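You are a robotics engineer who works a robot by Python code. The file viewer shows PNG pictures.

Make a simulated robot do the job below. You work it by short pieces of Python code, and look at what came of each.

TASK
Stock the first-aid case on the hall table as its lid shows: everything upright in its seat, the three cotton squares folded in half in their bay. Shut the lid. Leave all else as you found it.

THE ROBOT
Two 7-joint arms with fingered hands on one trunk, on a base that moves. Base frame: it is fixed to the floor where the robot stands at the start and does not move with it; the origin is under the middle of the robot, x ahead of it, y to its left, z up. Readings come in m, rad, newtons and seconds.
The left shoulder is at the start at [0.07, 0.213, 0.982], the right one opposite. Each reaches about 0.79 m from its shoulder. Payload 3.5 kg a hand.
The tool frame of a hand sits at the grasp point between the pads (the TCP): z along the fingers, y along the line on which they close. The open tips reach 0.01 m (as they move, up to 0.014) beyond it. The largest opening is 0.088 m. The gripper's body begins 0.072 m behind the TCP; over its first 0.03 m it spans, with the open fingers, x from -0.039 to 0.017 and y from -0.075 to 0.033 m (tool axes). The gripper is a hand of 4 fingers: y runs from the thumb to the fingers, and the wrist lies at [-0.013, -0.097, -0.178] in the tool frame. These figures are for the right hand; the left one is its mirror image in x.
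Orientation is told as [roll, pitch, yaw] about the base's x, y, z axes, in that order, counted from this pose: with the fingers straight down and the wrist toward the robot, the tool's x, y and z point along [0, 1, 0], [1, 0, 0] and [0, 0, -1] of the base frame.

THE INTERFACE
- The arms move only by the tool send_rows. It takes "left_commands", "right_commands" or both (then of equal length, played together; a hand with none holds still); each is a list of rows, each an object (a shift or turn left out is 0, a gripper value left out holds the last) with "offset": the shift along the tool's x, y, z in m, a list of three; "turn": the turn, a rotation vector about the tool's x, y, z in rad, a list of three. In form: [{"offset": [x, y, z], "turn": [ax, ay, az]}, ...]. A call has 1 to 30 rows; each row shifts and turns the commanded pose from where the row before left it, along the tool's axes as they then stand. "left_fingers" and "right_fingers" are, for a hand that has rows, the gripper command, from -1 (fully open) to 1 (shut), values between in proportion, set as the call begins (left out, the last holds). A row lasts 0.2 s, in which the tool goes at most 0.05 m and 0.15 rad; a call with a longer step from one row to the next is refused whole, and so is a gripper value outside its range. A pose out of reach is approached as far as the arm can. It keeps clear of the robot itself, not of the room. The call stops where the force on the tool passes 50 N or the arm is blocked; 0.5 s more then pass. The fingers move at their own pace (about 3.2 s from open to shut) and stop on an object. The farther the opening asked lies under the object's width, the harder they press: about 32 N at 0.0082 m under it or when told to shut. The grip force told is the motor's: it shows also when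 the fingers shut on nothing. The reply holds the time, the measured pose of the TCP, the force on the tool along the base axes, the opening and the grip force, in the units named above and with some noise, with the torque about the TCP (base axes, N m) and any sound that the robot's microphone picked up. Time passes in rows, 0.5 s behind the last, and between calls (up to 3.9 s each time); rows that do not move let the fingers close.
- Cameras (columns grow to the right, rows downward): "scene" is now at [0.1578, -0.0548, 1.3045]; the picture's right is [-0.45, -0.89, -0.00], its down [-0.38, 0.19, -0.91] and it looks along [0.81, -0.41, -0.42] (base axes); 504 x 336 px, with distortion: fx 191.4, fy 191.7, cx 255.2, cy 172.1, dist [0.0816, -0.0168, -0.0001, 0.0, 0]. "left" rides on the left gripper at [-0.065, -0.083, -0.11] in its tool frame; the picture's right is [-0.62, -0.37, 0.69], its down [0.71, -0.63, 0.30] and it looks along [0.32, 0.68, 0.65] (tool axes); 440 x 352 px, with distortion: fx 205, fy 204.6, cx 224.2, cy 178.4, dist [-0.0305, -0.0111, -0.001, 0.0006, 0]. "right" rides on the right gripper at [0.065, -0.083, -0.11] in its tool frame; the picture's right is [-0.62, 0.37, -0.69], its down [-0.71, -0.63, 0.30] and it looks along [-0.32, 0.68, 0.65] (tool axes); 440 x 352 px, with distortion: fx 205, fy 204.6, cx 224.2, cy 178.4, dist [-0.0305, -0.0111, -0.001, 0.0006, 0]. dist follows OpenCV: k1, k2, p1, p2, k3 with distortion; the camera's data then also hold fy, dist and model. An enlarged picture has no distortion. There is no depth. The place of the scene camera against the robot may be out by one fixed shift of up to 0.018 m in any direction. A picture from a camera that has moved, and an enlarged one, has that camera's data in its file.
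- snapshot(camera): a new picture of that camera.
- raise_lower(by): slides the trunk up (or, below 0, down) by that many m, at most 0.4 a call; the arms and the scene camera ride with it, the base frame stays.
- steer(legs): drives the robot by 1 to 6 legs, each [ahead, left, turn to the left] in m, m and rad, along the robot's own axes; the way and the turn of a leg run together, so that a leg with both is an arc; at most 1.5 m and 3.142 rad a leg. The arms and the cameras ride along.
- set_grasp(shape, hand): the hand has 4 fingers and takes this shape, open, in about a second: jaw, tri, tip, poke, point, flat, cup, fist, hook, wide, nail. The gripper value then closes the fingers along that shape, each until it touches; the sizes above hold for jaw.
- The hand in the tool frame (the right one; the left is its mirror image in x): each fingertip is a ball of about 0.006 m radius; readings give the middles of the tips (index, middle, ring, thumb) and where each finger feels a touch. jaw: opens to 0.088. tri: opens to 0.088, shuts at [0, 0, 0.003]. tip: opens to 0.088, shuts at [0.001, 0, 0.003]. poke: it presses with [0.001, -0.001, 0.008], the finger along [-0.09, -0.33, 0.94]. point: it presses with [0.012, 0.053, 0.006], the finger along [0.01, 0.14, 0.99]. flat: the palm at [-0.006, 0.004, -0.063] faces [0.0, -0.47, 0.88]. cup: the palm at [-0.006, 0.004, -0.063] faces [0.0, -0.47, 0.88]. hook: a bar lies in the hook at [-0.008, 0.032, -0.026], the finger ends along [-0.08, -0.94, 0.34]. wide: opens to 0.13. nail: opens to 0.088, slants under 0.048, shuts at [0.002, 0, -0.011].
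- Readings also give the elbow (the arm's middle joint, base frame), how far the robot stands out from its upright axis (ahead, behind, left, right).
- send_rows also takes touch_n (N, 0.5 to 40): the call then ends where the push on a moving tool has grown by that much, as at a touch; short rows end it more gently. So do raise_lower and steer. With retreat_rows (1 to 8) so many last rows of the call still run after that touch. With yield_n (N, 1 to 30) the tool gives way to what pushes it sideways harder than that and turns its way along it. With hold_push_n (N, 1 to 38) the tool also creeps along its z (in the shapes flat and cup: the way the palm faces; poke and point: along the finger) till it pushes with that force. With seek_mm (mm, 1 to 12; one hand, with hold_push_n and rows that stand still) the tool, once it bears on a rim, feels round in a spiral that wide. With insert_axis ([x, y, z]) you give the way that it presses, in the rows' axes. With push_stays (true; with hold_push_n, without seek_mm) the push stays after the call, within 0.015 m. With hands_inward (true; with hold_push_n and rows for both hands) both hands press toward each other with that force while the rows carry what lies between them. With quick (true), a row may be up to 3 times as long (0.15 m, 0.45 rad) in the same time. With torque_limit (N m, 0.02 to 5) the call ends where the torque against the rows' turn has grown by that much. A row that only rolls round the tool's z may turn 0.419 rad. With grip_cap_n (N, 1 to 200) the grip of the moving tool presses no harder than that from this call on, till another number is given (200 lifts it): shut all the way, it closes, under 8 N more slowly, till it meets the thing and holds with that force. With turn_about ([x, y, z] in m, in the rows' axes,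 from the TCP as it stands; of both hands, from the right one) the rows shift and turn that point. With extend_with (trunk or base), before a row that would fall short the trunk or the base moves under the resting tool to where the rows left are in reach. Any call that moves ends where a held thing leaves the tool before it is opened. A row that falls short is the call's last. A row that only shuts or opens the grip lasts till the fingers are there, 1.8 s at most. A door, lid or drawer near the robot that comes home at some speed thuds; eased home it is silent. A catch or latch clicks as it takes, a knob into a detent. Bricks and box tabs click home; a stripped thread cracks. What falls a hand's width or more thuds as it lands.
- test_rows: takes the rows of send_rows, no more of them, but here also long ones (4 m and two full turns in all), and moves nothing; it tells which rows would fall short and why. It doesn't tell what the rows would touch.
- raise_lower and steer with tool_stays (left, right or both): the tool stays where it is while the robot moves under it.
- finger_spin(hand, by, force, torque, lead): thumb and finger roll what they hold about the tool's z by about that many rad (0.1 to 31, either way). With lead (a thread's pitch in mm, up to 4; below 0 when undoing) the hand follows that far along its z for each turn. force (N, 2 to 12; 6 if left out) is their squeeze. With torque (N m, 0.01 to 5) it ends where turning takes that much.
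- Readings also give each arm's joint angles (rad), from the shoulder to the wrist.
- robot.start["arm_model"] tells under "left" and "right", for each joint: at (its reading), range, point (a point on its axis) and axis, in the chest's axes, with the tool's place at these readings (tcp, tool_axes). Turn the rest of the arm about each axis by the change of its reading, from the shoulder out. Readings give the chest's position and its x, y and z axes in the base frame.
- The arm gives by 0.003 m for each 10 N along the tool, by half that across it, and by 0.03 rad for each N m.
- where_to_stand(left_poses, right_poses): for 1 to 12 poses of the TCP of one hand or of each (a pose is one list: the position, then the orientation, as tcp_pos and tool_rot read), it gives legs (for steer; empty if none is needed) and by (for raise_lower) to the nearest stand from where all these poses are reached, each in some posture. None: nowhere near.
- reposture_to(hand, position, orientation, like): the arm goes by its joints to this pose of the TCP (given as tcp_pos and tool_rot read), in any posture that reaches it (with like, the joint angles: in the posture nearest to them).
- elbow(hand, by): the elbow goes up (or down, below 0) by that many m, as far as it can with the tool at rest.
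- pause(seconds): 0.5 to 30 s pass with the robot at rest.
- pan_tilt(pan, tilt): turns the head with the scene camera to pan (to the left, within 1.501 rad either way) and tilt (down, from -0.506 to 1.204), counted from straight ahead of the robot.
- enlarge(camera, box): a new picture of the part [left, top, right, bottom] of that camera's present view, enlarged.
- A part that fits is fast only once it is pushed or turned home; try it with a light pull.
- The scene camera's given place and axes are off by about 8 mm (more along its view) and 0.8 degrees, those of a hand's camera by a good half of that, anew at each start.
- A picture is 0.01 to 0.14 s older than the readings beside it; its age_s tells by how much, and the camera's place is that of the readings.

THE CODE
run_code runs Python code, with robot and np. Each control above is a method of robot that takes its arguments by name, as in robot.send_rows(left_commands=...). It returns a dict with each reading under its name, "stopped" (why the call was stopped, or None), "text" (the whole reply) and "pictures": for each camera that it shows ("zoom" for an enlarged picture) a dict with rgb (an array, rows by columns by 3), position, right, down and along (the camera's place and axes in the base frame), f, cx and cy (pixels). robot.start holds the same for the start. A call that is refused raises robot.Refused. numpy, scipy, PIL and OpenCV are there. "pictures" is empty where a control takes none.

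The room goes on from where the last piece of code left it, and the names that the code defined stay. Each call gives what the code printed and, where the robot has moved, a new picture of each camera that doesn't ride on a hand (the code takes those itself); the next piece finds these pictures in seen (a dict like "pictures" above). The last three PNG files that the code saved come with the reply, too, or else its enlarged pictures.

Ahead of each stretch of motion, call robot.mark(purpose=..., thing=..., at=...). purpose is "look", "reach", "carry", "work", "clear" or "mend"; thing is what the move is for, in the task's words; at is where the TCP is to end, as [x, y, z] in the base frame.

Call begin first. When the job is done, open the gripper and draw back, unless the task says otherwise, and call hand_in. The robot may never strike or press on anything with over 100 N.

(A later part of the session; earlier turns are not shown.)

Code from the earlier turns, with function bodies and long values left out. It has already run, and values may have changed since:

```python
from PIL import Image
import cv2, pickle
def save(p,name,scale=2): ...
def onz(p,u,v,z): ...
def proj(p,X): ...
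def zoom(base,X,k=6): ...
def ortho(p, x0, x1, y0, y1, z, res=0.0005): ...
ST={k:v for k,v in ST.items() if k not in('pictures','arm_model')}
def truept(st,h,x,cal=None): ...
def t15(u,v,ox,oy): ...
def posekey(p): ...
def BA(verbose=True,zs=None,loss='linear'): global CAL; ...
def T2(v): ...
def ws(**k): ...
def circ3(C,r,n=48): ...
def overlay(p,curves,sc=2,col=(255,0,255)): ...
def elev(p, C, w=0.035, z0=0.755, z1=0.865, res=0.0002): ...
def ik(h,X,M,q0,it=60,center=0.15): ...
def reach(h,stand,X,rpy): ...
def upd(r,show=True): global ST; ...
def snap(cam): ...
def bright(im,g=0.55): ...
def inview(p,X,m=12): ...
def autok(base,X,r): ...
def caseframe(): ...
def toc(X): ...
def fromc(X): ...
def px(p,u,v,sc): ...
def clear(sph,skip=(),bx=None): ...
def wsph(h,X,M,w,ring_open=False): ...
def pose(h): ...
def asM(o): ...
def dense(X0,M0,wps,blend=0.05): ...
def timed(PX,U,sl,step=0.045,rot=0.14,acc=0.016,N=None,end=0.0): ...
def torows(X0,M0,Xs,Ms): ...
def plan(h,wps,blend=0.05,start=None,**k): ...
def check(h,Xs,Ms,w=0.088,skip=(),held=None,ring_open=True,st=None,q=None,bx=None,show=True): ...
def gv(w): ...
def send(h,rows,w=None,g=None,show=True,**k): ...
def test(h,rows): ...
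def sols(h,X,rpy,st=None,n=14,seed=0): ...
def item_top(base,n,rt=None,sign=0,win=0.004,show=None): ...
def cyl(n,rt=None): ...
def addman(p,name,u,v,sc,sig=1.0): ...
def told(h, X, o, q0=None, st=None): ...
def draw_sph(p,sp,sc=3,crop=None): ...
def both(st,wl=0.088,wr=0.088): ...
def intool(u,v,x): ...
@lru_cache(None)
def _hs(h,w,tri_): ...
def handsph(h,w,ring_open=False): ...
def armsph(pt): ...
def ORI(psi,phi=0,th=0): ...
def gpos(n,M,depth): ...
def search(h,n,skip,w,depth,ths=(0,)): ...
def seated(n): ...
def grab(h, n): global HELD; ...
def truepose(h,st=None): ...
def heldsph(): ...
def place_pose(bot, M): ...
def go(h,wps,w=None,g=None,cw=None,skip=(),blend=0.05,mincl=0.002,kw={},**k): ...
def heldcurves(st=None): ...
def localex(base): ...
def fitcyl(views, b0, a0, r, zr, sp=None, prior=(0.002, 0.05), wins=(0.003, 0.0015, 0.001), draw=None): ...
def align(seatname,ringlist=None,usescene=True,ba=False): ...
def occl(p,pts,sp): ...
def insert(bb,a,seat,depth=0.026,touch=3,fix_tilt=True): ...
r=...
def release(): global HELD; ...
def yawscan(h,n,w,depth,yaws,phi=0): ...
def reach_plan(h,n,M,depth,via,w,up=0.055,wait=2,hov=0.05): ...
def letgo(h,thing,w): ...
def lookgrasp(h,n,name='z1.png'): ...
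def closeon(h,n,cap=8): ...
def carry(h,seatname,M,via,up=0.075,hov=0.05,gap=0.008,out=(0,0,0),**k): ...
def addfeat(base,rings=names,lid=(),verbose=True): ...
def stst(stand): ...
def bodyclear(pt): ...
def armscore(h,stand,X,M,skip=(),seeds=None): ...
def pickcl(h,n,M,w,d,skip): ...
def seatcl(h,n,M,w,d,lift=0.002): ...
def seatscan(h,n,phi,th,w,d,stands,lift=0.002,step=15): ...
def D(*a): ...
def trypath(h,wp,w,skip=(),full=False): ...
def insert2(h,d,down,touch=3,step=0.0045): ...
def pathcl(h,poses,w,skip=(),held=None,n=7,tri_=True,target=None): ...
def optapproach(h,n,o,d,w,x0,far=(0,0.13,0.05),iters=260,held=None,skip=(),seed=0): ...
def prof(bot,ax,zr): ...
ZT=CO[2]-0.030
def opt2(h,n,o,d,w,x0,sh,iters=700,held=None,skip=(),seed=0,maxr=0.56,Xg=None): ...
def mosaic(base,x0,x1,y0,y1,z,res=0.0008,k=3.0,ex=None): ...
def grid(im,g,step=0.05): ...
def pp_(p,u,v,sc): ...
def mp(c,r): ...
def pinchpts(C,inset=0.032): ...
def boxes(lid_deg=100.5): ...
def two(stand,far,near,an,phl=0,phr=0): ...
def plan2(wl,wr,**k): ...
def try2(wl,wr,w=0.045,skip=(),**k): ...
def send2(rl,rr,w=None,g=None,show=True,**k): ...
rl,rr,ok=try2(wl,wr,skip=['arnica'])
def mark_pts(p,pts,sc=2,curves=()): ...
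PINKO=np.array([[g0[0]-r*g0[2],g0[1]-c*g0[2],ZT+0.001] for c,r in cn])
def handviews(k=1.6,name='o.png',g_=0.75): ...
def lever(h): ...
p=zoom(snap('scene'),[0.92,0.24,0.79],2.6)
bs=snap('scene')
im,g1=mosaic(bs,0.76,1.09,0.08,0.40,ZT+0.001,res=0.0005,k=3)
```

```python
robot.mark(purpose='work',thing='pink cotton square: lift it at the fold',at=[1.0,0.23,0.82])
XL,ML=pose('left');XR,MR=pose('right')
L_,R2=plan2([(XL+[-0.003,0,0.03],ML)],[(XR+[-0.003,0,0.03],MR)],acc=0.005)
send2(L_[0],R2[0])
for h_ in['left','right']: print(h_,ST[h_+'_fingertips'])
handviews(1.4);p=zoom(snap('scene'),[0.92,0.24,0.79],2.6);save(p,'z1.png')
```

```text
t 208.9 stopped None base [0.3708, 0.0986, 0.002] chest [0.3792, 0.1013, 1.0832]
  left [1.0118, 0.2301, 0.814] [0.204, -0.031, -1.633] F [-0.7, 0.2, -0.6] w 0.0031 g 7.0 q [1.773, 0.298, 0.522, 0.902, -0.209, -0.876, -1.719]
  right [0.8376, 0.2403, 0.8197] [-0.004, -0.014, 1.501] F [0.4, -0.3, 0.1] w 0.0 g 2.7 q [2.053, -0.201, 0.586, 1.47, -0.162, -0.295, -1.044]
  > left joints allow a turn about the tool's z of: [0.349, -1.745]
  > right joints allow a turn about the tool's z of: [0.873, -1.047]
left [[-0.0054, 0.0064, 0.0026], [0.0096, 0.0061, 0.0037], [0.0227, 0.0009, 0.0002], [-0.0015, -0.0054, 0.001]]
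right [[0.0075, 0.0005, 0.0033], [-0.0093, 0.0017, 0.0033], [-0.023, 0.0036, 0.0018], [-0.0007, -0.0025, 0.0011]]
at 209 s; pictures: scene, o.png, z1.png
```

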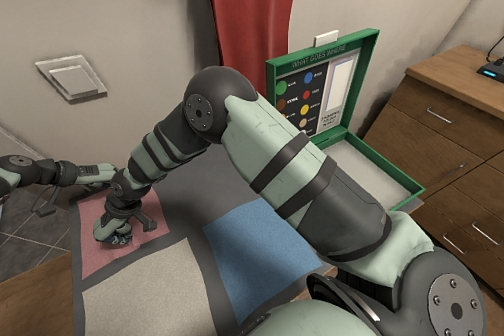

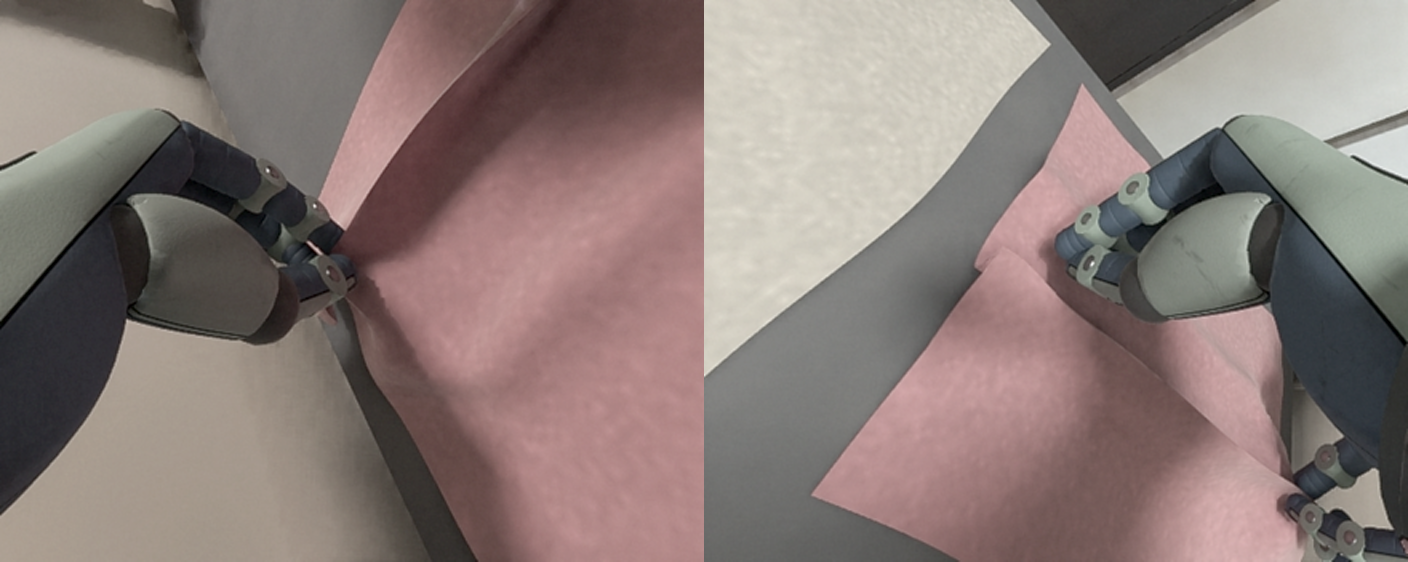

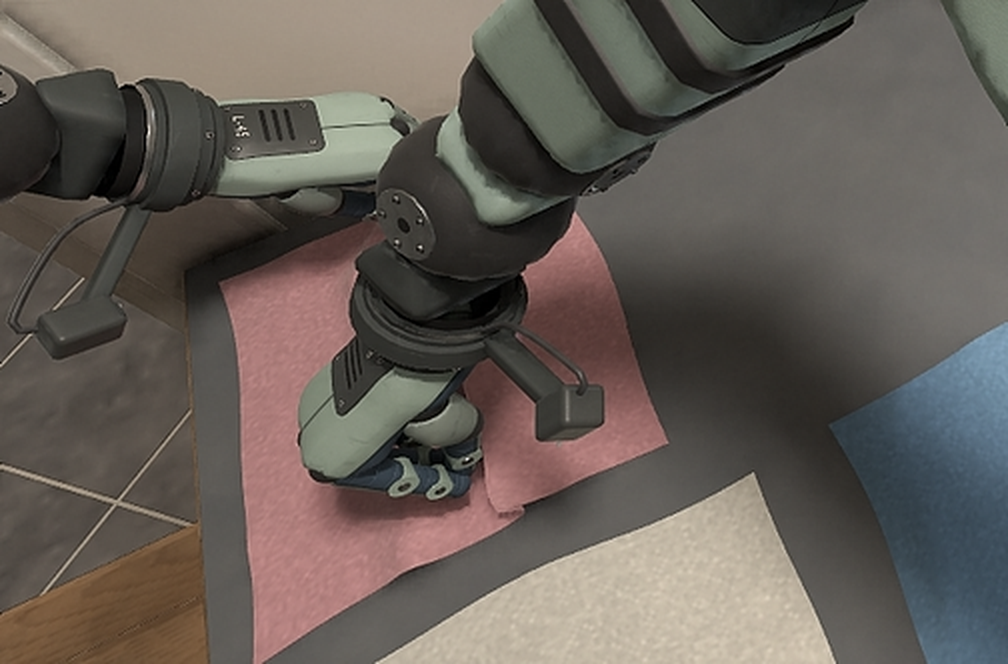

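```python
import inspect
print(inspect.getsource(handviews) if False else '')
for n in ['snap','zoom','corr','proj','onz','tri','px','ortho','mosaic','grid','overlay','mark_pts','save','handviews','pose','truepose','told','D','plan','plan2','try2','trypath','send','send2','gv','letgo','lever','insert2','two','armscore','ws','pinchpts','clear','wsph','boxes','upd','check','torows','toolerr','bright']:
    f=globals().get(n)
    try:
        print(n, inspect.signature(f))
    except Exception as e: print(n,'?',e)
print(ST.keys())
print(ST.get('text','')[:2500])
p=snap('scene'); save(p,'s.png',2)
handviews(1.5,'o.png')
```

```text
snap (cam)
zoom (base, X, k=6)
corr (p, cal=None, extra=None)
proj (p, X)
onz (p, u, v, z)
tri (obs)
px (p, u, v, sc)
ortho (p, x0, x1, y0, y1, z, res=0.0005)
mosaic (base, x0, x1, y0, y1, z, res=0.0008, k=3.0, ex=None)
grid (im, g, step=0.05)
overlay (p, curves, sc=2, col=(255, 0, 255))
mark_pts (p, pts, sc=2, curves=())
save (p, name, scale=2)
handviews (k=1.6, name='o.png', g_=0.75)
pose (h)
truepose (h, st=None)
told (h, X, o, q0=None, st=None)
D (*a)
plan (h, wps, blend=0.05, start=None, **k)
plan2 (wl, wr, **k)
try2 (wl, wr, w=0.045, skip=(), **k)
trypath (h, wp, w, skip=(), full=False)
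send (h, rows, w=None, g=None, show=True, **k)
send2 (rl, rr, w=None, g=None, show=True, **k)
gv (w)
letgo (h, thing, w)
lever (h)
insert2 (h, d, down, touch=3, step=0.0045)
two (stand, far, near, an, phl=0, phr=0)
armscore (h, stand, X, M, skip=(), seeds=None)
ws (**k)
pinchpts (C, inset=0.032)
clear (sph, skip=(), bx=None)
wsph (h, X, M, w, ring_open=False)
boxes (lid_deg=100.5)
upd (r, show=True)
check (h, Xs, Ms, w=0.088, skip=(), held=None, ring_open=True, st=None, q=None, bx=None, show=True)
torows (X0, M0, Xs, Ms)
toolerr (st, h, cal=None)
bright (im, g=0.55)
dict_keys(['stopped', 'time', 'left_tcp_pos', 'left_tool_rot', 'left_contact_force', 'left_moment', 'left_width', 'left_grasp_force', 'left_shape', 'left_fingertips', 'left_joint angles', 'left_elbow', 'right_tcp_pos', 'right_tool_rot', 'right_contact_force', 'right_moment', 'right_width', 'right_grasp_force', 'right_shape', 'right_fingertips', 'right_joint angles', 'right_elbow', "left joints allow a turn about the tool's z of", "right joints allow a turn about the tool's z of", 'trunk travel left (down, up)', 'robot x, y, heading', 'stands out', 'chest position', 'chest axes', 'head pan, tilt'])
at 209 s; pictures: s.png, o.png
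```

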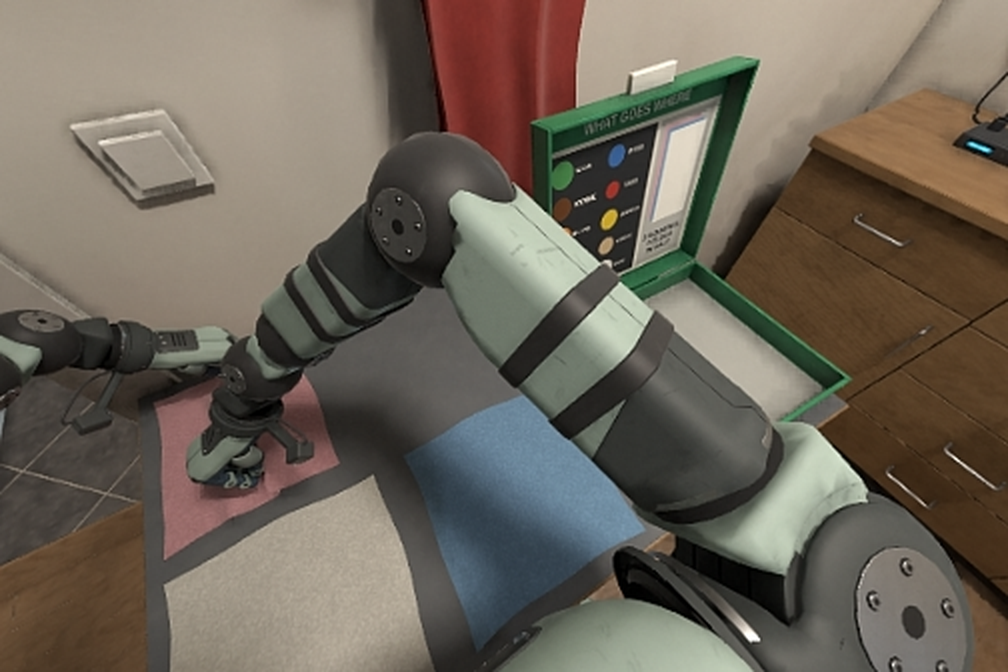

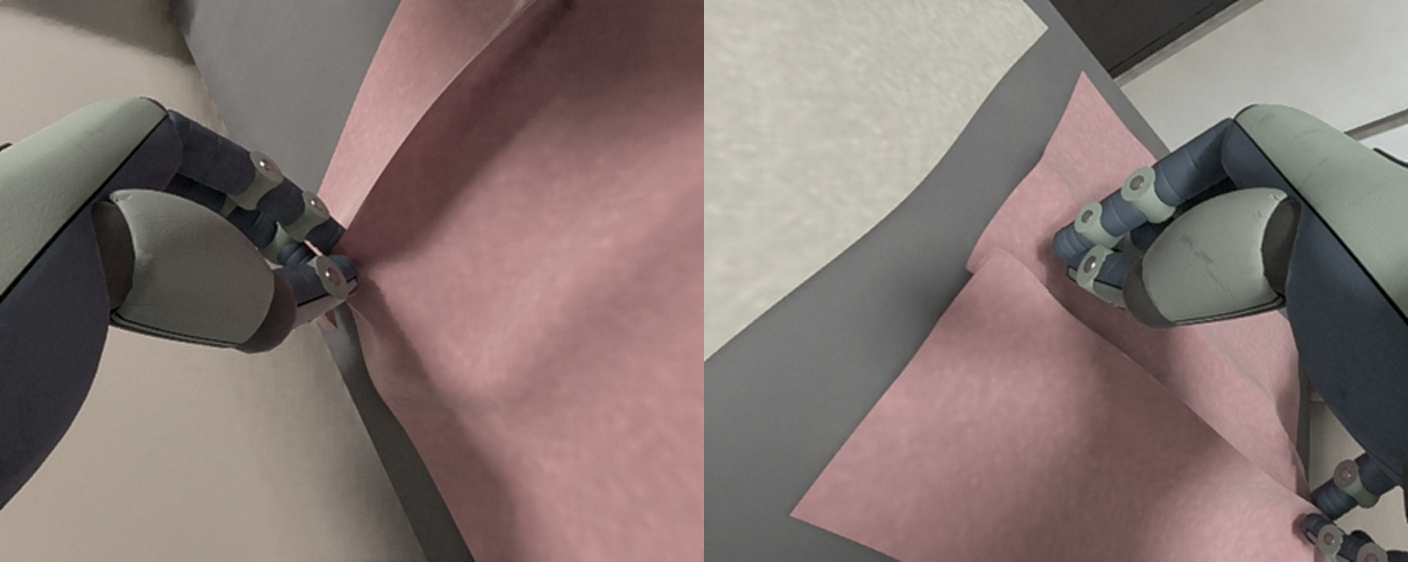

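```python
from PIL import Image
pr=snap('right'); pl=snap('left')
print(pr.keys())
for nm,(u,v) in dict(FR=(792,515),crease=(990,253),under=(970,270),FL=(1082,72),bump=(1043,160)).items():
    X=onz(pr,(u-704)/1.6,v/1.6,0.782); print(nm,np.round(X,4))
z1=robot.enlarge(camera='right',box=[130,30,300,200])['pictures']['zoom']
z2=robot.enlarge(camera='right',box=[300,200,440,352])['pictures']['zoom']
z3=robot.enlarge(camera='left',box=[160,110,280,230])['pictures']['zoom']
for i,z in enumerate([z1,z2,z3]):
    print(z['rgb'].shape)
    im=Image.fromarray(z['rgb']); im=im.resize((im.width*2,im.height*2),Image.LANCZOS); im.save(f'z{i}.png')
print({k:ST[k] for k in ['left_width','left_grasp_force','left_fingertips','right_fingertips']})
```

```text
dict_keys(['position', 'right', 'down', 'along', 'f', 'cx', 'cy', 'fy', 'dist', 'model', 'age_s', 'rgb', 'cam', 'st'])
FR [0.7963 0.1499 0.782 ]
crease [0.7974 0.2872 0.782 ]
under [0.7943 0.2686 0.782 ]
FL [0.7548 0.5771 0.782 ]
bump [0.786  0.3947 0.782 ]
(351, 440, 3)
(351, 440, 3)
(351, 440, 3)
{'left_width': 0.0031, 'left_grasp_force': 7.0, 'left_fingertips': [[-0.0054, 0.0064, 0.0026], [0.0096, 0.0061, 0.0037], [0.0227, 0.0009, 0.0002], [-0.0015, -0.0054, 0.001]], 'right_fingertips': [[0.0075, 0.0005, 0.0033], [-0.0093, 0.0017, 0.0033], [-0.023, 0.0036, 0.0018], [-0.0007, -0.0025, 0.0011]]}
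at 209 s; pictures: z0.png, z1.png, z2.png
```

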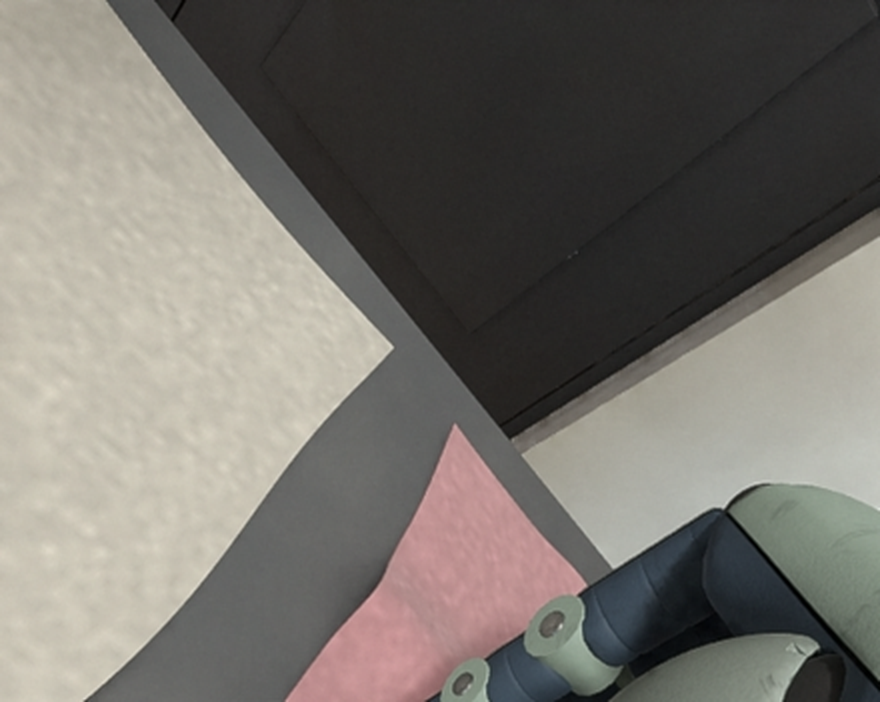

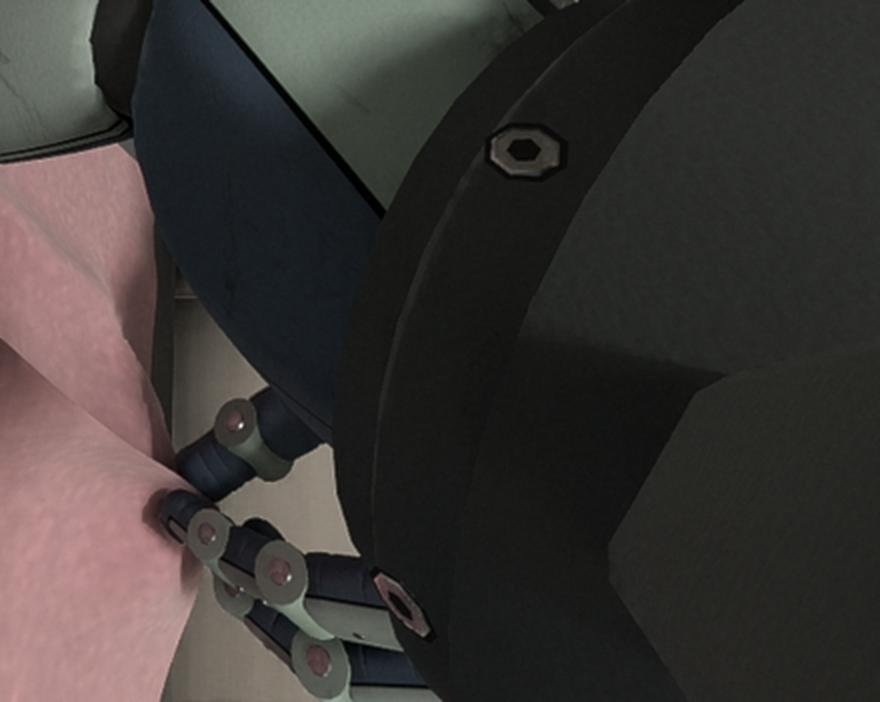

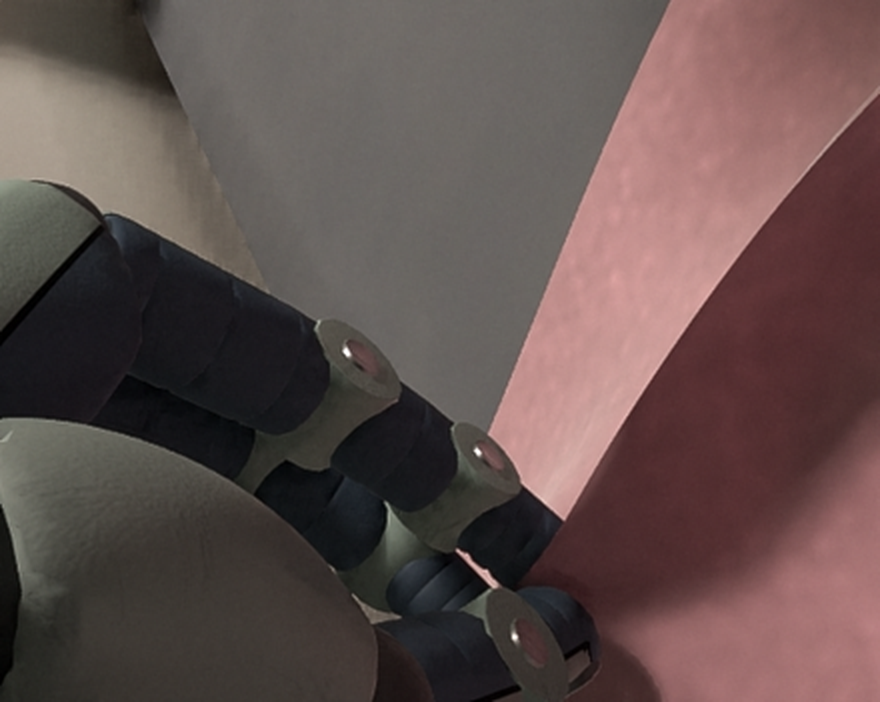

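```python
save(pr,'r.png',3); save(pl,'l.png',3)
im,g=ortho(pr,0.74,1.10,0.08,0.42,0.782,0.0004), None
try:
    im,g=im
except Exception as e: pass
print(type(im), getattr(im,'shape',None), g)
r=grid(im,g); 
(r if hasattr(r,'save') else Image.fromarray(r)).save('g.png')
```

```text
<class 'numpy.ndarray'> (901, 850, 3) None
Traceback (most recent call last):
  File "code116", line 7, in <module>
    r=grid(im,g);
  File "code97", line 19, in grid
    x1,y1,res=g;im=im.copy()
    ^^^^^^^^^
TypeError: cannot unpack non-iterable NoneType object
at 209 s; pictures: r.png, l.png
```

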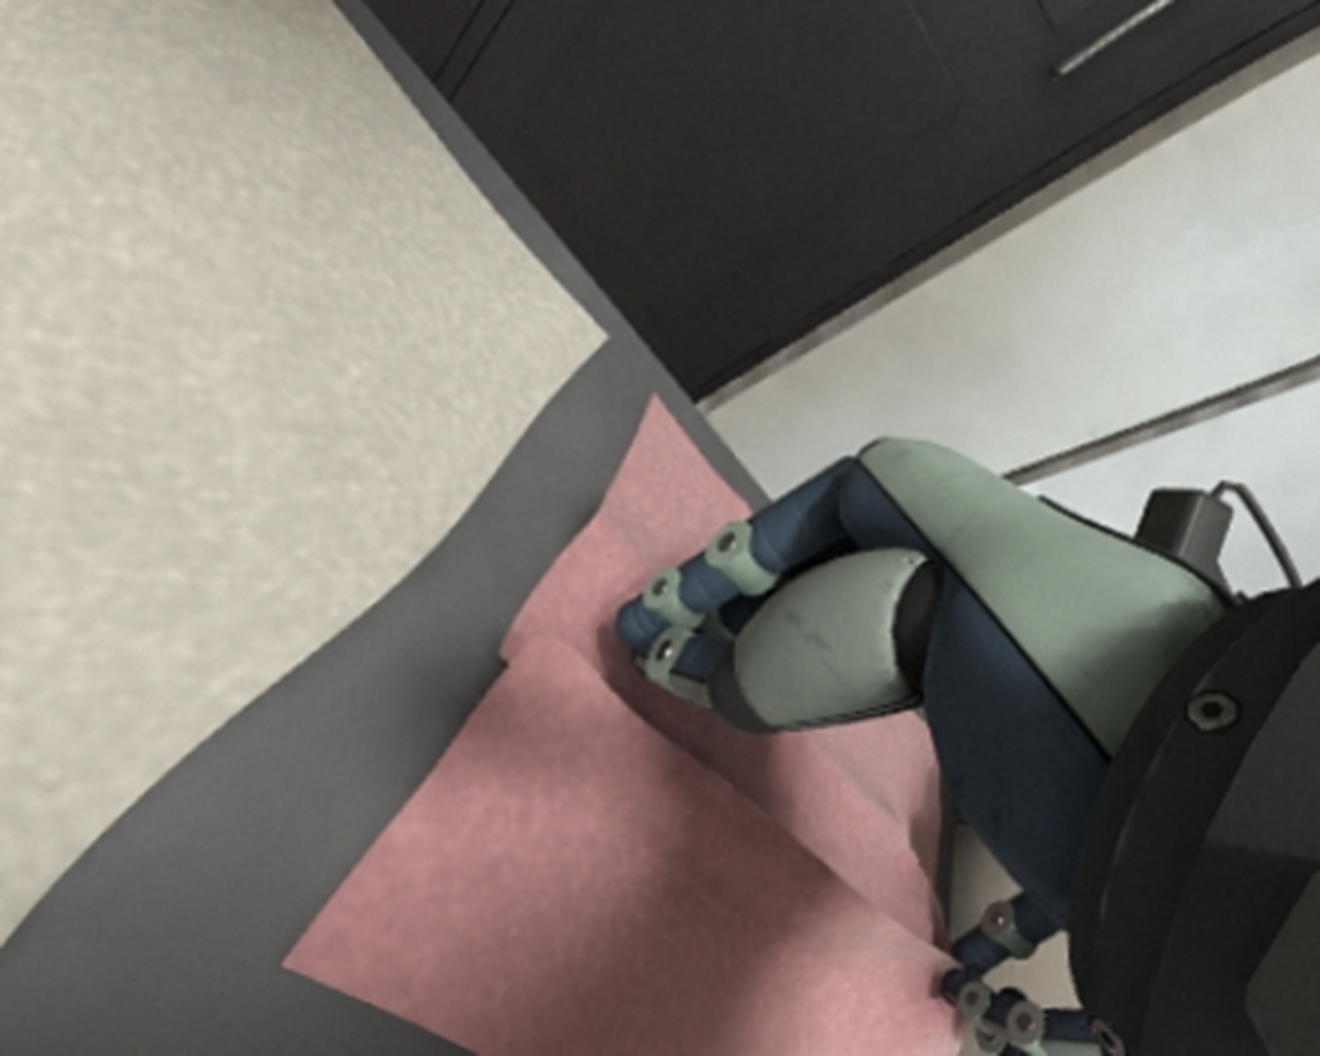

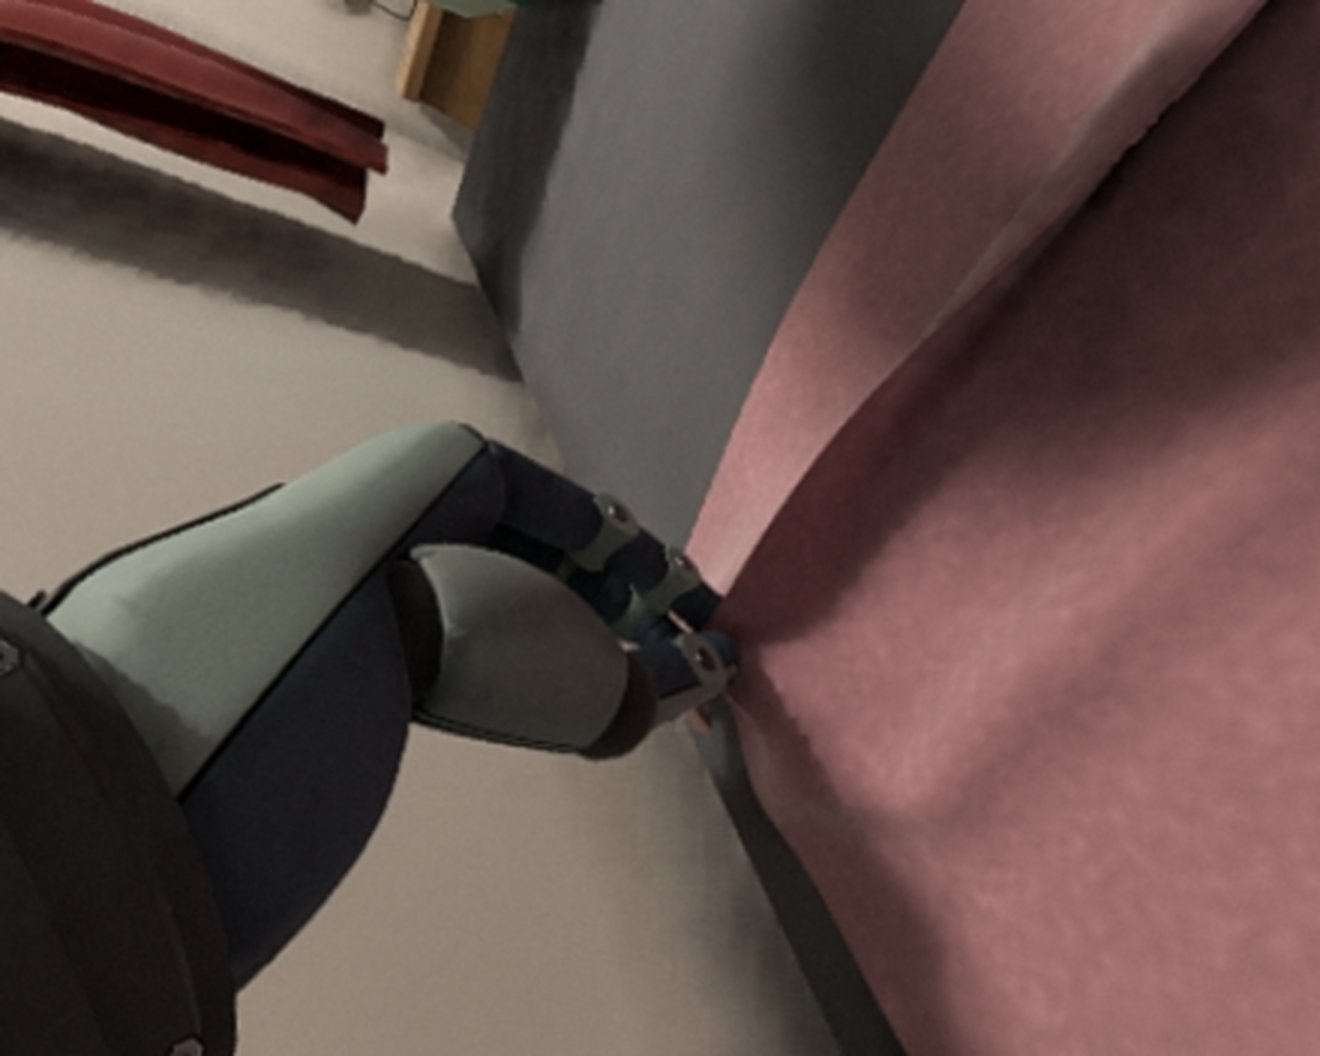

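```python
for nm,(u,v,z) in dict(FR=(283,965,0.781),crease=(530,642,0.79),crease2=(560,643,0.79),under=(500,658,0.781),FL=(655,393,0.781),bump=(595,515,0.783)).items():
    X=onz(pr,(u+.5)/3-.5,(v+.5)/3-.5,z); print(nm,np.round(X,4))
print(truepose('left'),truepose('right'))
im,g=mosaic(snap('scene'),0.74,1.10,0.08,0.42,0.781,0.0004,5)
r=grid(im,g); (r if hasattr(r,'save') else Image.fromarray(r)).save('g.png')
im=ortho(pr,0.74,1.10,0.08,0.42,0.781,0.0004); r=grid(im,g); (r if hasattr(r,'save') else Image.fromarray(r)).save('g2.png')
im=ortho(pl,0.74,1.10,0.08,0.42,0.781,0.0004); r=grid(im,g); (r if hasattr(r,'save') else Image.fromarray(r)).save('g3.png')
```

```text
FR [0.8141 0.1574 0.781 ]
crease [0.8203 0.2374 0.79  ]
crease2 [0.828  0.2429 0.79  ]
under [0.8189 0.2332 0.781 ]
FL [0.8151 0.3632 0.781 ]
bump [0.8199 0.2915 0.783 ]
(array([1.0134, 0.2304, 0.8164]), array([[ 0.9767, -0.0611,  0.2055],
       [-0.0533, -0.9976, -0.0437],
       [ 0.2077,  0.0317, -0.9777]])) (array([0.832 , 0.2442, 0.8185]), array([[-0.9984,  0.0561,  0.0011],
       [ 0.0561,  0.9983,  0.0168],
       [-0.0001,  0.0169, -0.9999]]))
at 209 s; pictures: g.png, g2.png, g3.png
```

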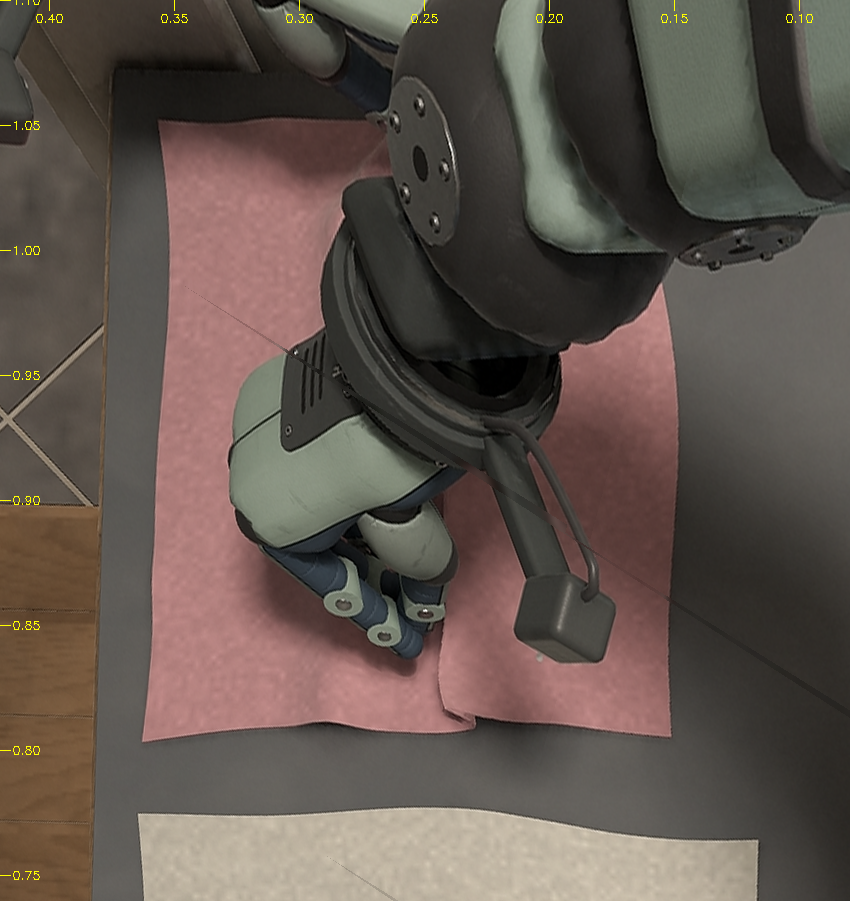

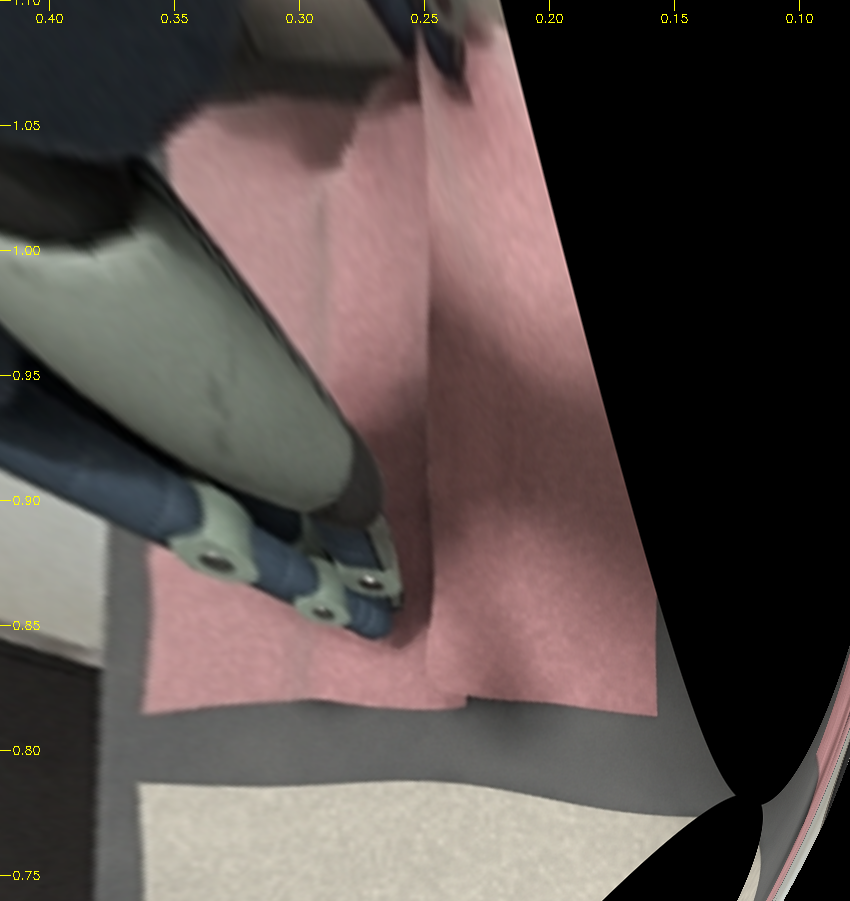

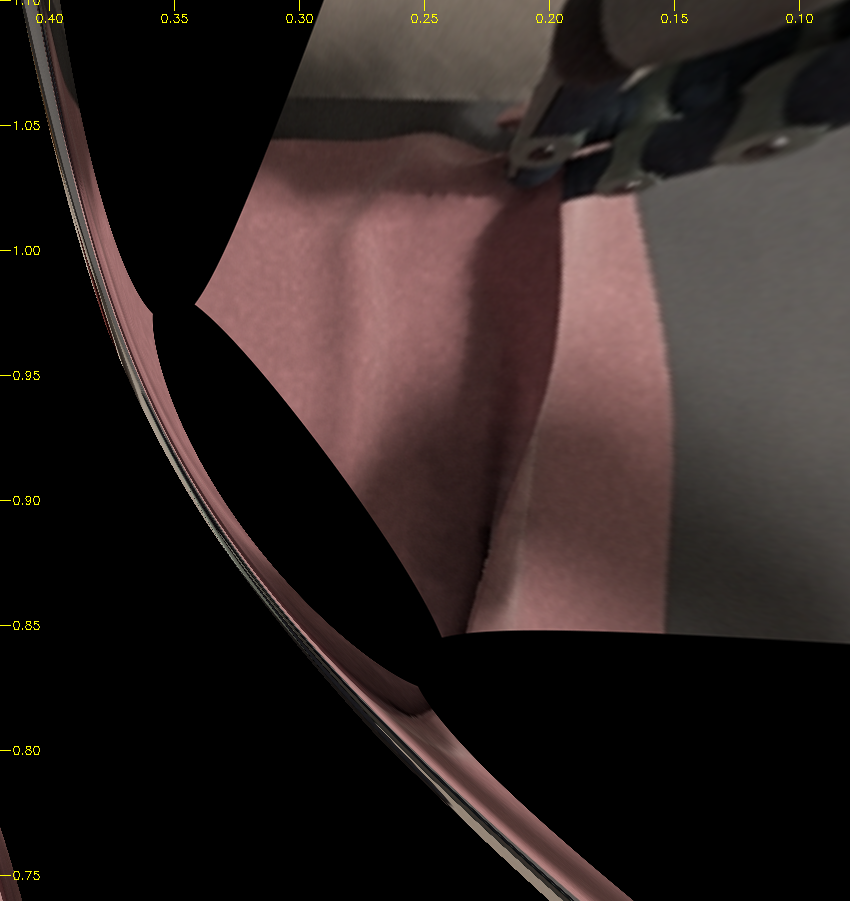

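```python
XL,ML=pose('left'); XR,MR=pose('right')
wl=[(XL+np.array([-0.004,-0.004,0.045]),ML)]
wr=[(XR+np.array([0.018,-0.003,0.004]),MR)]
rl,rr,ok=try2(wl,wr,w=0.05,N=6)
print(ok,len(rl),len(rr),gv(0.05))
print(rl[:2],rr[:2])
```

```text
Traceback (most recent call last):
  File "code118", line 4, in <module>
    rl,rr,ok=try2(wl,wr,w=0.05,N=6)
             ~~~~^^^^^^^^^^^^^^^^^^
  File "code100", line 6, in try2
    L_,R2=plan2(wl,wr,**k)
          ~~~~~^^^^^^^^^^^
  File "code100", line 4, in plan2
    return plan('left',wl,N=n,**k),plan('right',wr,N=n,**k)
           ~~~~^^^^^^^^^^^^^^^^^^^
TypeError: plan() got multiple values for keyword argument 'N'
at 209 s; pictures: none, as the robot has not moved
```

```python
def both(wl,wr,N=None,**k):
    if N is None: (rl,_,_),(rr,_,_)=plan2(wl,wr,**k)
    else:
        rl=plan('left',wl,N=N,**k)[0]; rr=plan('right',wr,N=N,**k)[0]
    return rl,rr
def go2(rl,rr,gl=None,gr=None,show=True,**k):
    a={}
    if rl is not None: a['left_commands']=rl
    if rr is not None: a['right_commands']=rr
    if gl is not None: a['left_fingers']=float(gl)
    if gr is not None: a['right_fingers']=float(gr)
    r=robot.send_rows(**a,**k); upd(r,False)
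    if show:
        print('t',r['time'],'stopped',r['stopped'])
        for h in ('left','right'):
            print(' ',h,np.round(r[h+'_tcp_pos'],4),np.round(r[h+'_tool_rot'],3),'F',np.round(r[h+'_contact_force'],1),'w',r[h+'_width'],'g',r[h+'_grasp_force'])
    return r
rl,rr=both(wl,wr,N=7)
print(len(rl),len(rr),rl[3],rr[3])
print(robot.test_rows(left_commands=rl,right_commands=rr)['text'][:400])
robot.mark(purpose='mend',thing='pink cotton square',at=[float(v) for v in wr[0][0]])
r=go2(rl,rr,gr=gv(0.055))
pr=snap('right'); pl=snap('left'); save(pr,'r.png',2.5); save(pl,'l.png',2.5)
im,g=mosaic(snap('scene'),0.74,1.10,0.08,0.42,0.781,0.0004,5)
r_=grid(im,g); (r_ if hasattr(r_,'save') else Image.fromarray(r_)).save('g.png')
```

```text
7 7 {'offset': [0.0012279760709968828, 0.0012765084173972558, -0.010122824549060523], 'turn': [0.0, 0.0, 0.0]} {'offset': [-0.004119639748100356, -0.0003809395371350525, -0.0008952953891667035], 'turn': [0.0, 0.0, 0.0]}
every row is in reach
left fingertips at the last pose, as now bent (base frame): [[1.002, 0.219, 0.855], [1.016, 0.219, 0.858], [1.029, 0.224, 0.864], [1.007, 0.231, 0.858]]
right fingertips at the last pose, as now bent (base frame): [[0.848, 0.239, 0.821], [0.866, 0.238, 0.822], [0.879, 0.238, 0.824], [0.856, 0.235, 0.823]]
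t 210.8 stopped None
  left [1.0067 0.2259 0.8591] [ 0.204 -0.031 -1.633] F [-0.6  0.7 -0.7] w 0.0031 g 6.5
  right [0.8556 0.2375 0.8244] [-0.002 -0.016  1.501] F [ 0.2 -0.6 -0.1] w 0.0577 g 0.0
at 212 s; pictures: scene, r.png, l.png, g.png
```

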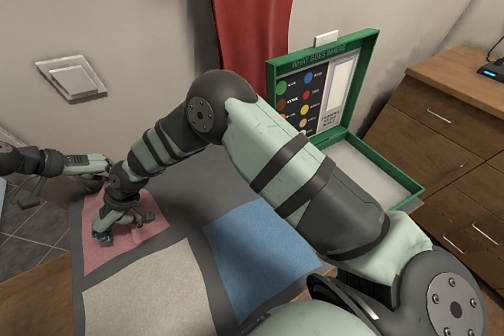

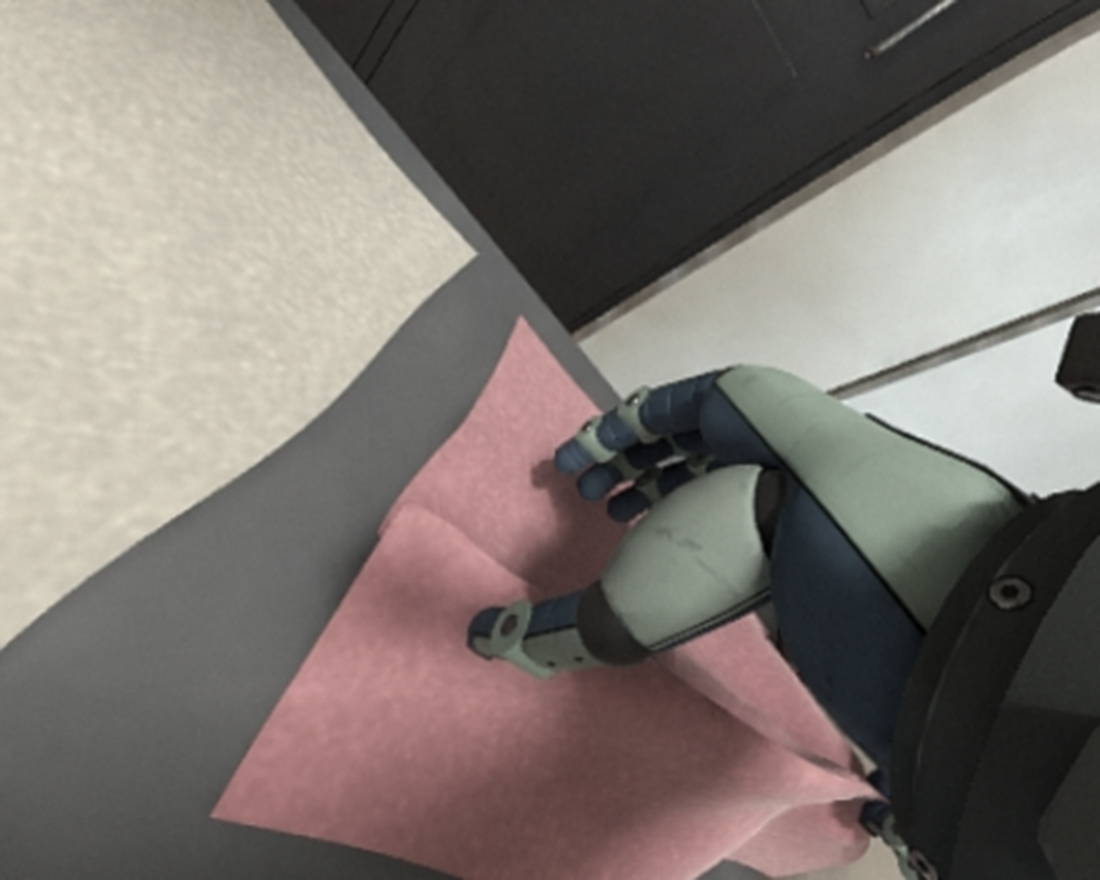

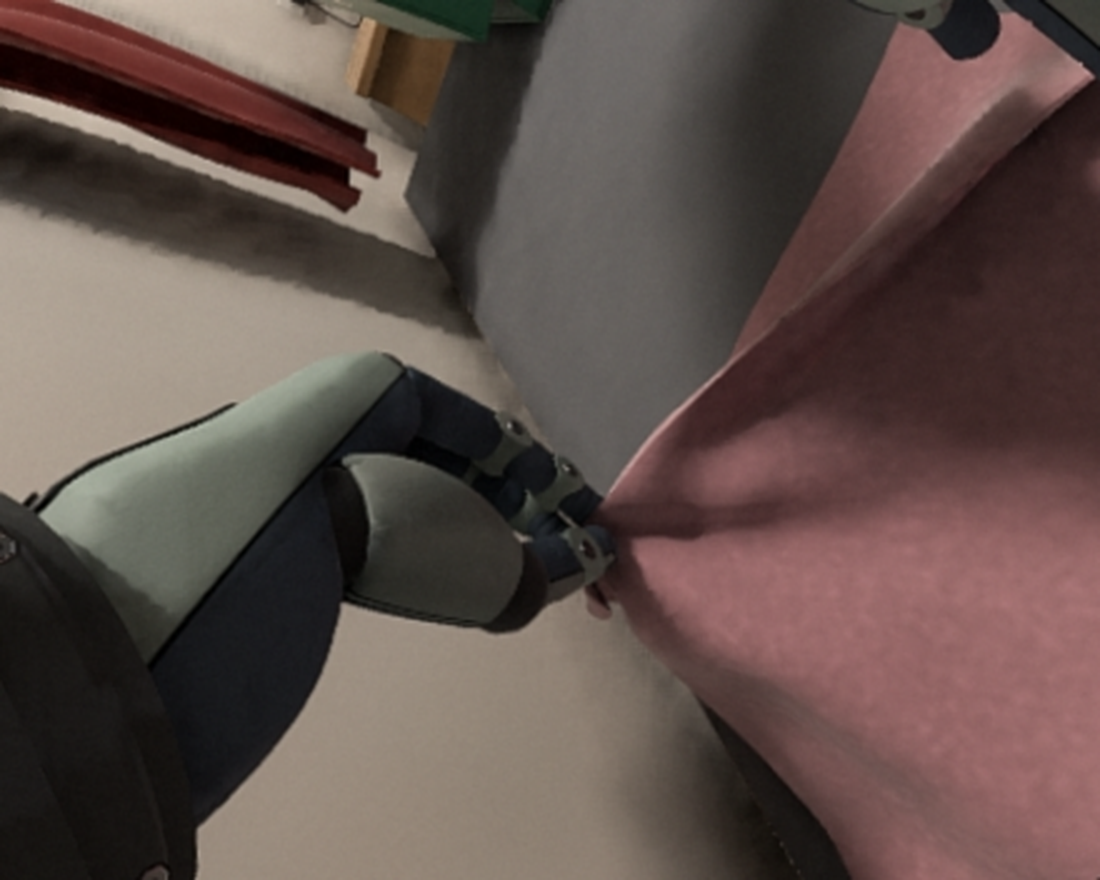

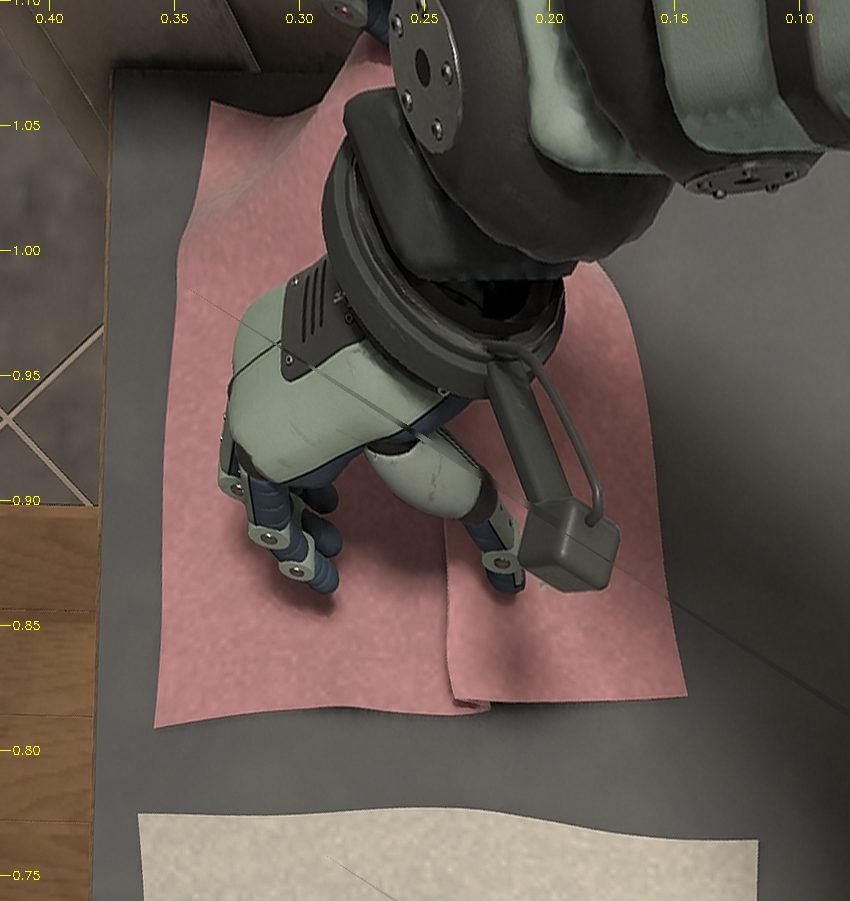

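```python
def curve3(pa,ca,pb,cb,sc,zs=np.arange(0.78,0.87,0.0005)):
    out=[]
    cb=np.array(cb,float); 
    t=np.linspace(0,len(cb)-1,400); cbi=np.c_[np.interp(t,np.arange(len(cb)),cb[:,0]),np.interp(t,np.arange(len(cb)),cb[:,1])]
    cbi=(cbi+.5)/sc-.5
    for u,v in ca:
        best=None
        for z in zs:
            X=onz(pa,(u+.5)/sc-.5,(v+.5)/sc-.5,z); q=np.array(proj(pb,X)).ravel()[:2]
            d=np.min(np.linalg.norm(cbi-q,axis=1))
            if best is None or d<best[0]: best=(d,X)
        out.append(best); print(np.round(best[1],4),round(best[0],2))
    return out
_=curve3(pl,[(1090,75),(1000,140),(900,228),(800,305),(730,362)],pr,[(410,505),(470,540),(530,582),(680,668),(780,735),(860,775)],2.5)
for nm,(u,v,z) in dict(FR=(211,817,0.781),crease=(405,508,0.792),under=(380,535,0.781),FL=(521,314,0.781)).items():
    X=onz(pr,(u+.5)/2.5-.5,(v+.5)/2.5-.5,z); print(nm,np.round(X,4))
XT,MT=truepose('right'); print(XT)
for t in ST['right_fingertips']: print(np.round(XT+MT@np.array(t),4))
```

```text
[0.8455 0.2339 0.805 ] 0.18
[0.8692 0.2304 0.816 ] 0.34
[0.8969 0.2296 0.8275] 0.42
[0.9228 0.2274 0.8395] 0.08
[0.9425 0.2252 0.847 ] 0.29
FR [0.8304 0.1503 0.781 ]
crease [0.8247 0.2352 0.792 ]
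under [0.8261 0.2285 0.781 ]
FL [0.8209 0.3589 0.781 ]
[0.85   0.2417 0.8233]
[0.8467 0.2767 0.8201]
[0.861  0.2738 0.8211]
[0.8748 0.2745 0.8238]
[0.8481 0.2078 0.8198]
at 212 s; pictures: none, as the robot has not moved
```

```python
XR,MR=pose('right'); XT,MT=truepose('right')
tgt=XR+(np.array([0.860,0.231,0.7925])-XT)
rr=plan('right',[(tgt,MR)],N=6)[0]
robot.mark(purpose='mend',thing='pink cotton square',at=[float(v) for v in tgt])
r=go2(None,rr)
pr=snap('right'); save(pr,'r0.png',2)
Z={'offset':[0,0,0]}
r=go2(None,[Z]*4,gr=1.0,grip_cap_n=15)
print(r['text'][:1500])
pr=snap('right'); pl=snap('left'); save(pr,'r.png',2.5); save(pl,'l.png',2.5)
```

```text
t 213.2 stopped None
  left [1.0069 0.2258 0.8591] [ 0.204 -0.031 -1.633] F [-0.7  0.8 -0.6] w 0.0031 g 7.0
  right [0.8654 0.226  0.7932] [-0.002 -0.014  1.501] F [ 0.5 -0.7  0.1] w 0.058 g 11.5
t 215.2 stopped None
  left [1.0068 0.2259 0.859 ] [ 0.204 -0.031 -1.633] F [-0.7  0.6 -0.6] w 0.0031 g 6.5
  right [0.8653 0.227  0.7936] [-0.002 -0.014  1.501] F [ 0.3 -0.3  0.4] w 0.009 g 14.6
time: 215.2
left_tcp_pos: [1.0068, 0.2259, 0.859]
left_tool_rot: [0.204, -0.031, -1.633]
left_contact_force: [-0.7, 0.6, -0.6]
left_mean force: [-0.69, 0.71, -0.52]
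left_moment: [-0.1, -0.06, 0.03]
left_width: 0.0031
left_grasp_force: 6.5
left_shape: jaw
left_fingertips: [[-0.0054, 0.0064, 0.0026], [0.0096, 0.0061, 0.0037], [0.0227, 0.0009, 0.0002], [-0.0015, -0.0054, 0.001]]
left_joint angles: [1.902, 0.314, 0.504, 1.007, -0.197, -0.883, -1.679]
left_elbow: [0.7222, 0.3912, 1.1519]
right_tcp_pos: [0.8653, 0.227, 0.7936]
right_tool_rot: [-0.002, -0.014, 1.501]
right_contact_force: [0.3, -0.3, 0.4]
right_mean force: [0.36, -0.56, 0.28]
right_moment: [0.05, 0.02, 0.01]
right_width: 0.009
right_grasp_force: 14.6
right_shape: jaw
right_fingertips: [[0.0047, 0.0091, 0.0025], [-0.0091, 0.0084, 0.0021], [-0.0233, 0.0067, 0.0006], [0.0018, -0.0014, -0.0007]]
right_joint angles: [1.946, -0.194, 0.529, 1.337, -0.192, -0.353, -1.091]
right_elbow: [0.7211, -0.0419, 1.1649]
right joints allow a turn about the tool's z of: [1.047, -0.873]
trunk travel left (down, up): [-0.647, 0.193]
robot x, y, heading: [0.3708, 0.0986, 0.002]
stands out: [0.66, 0.26, 0.36, 0.28]
chest position: [0.3792, 0.1013, 1.0832]
chest axes: [[1.0, -0.0001, -0.0041], [0.0001, 1.0, -0.001], [0.0041, 0.001, 1.0]]
head pan, tilt: [-0.55, 0.949]
at 215 s; pictures: scene, r0.png, r.png, l.png
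```

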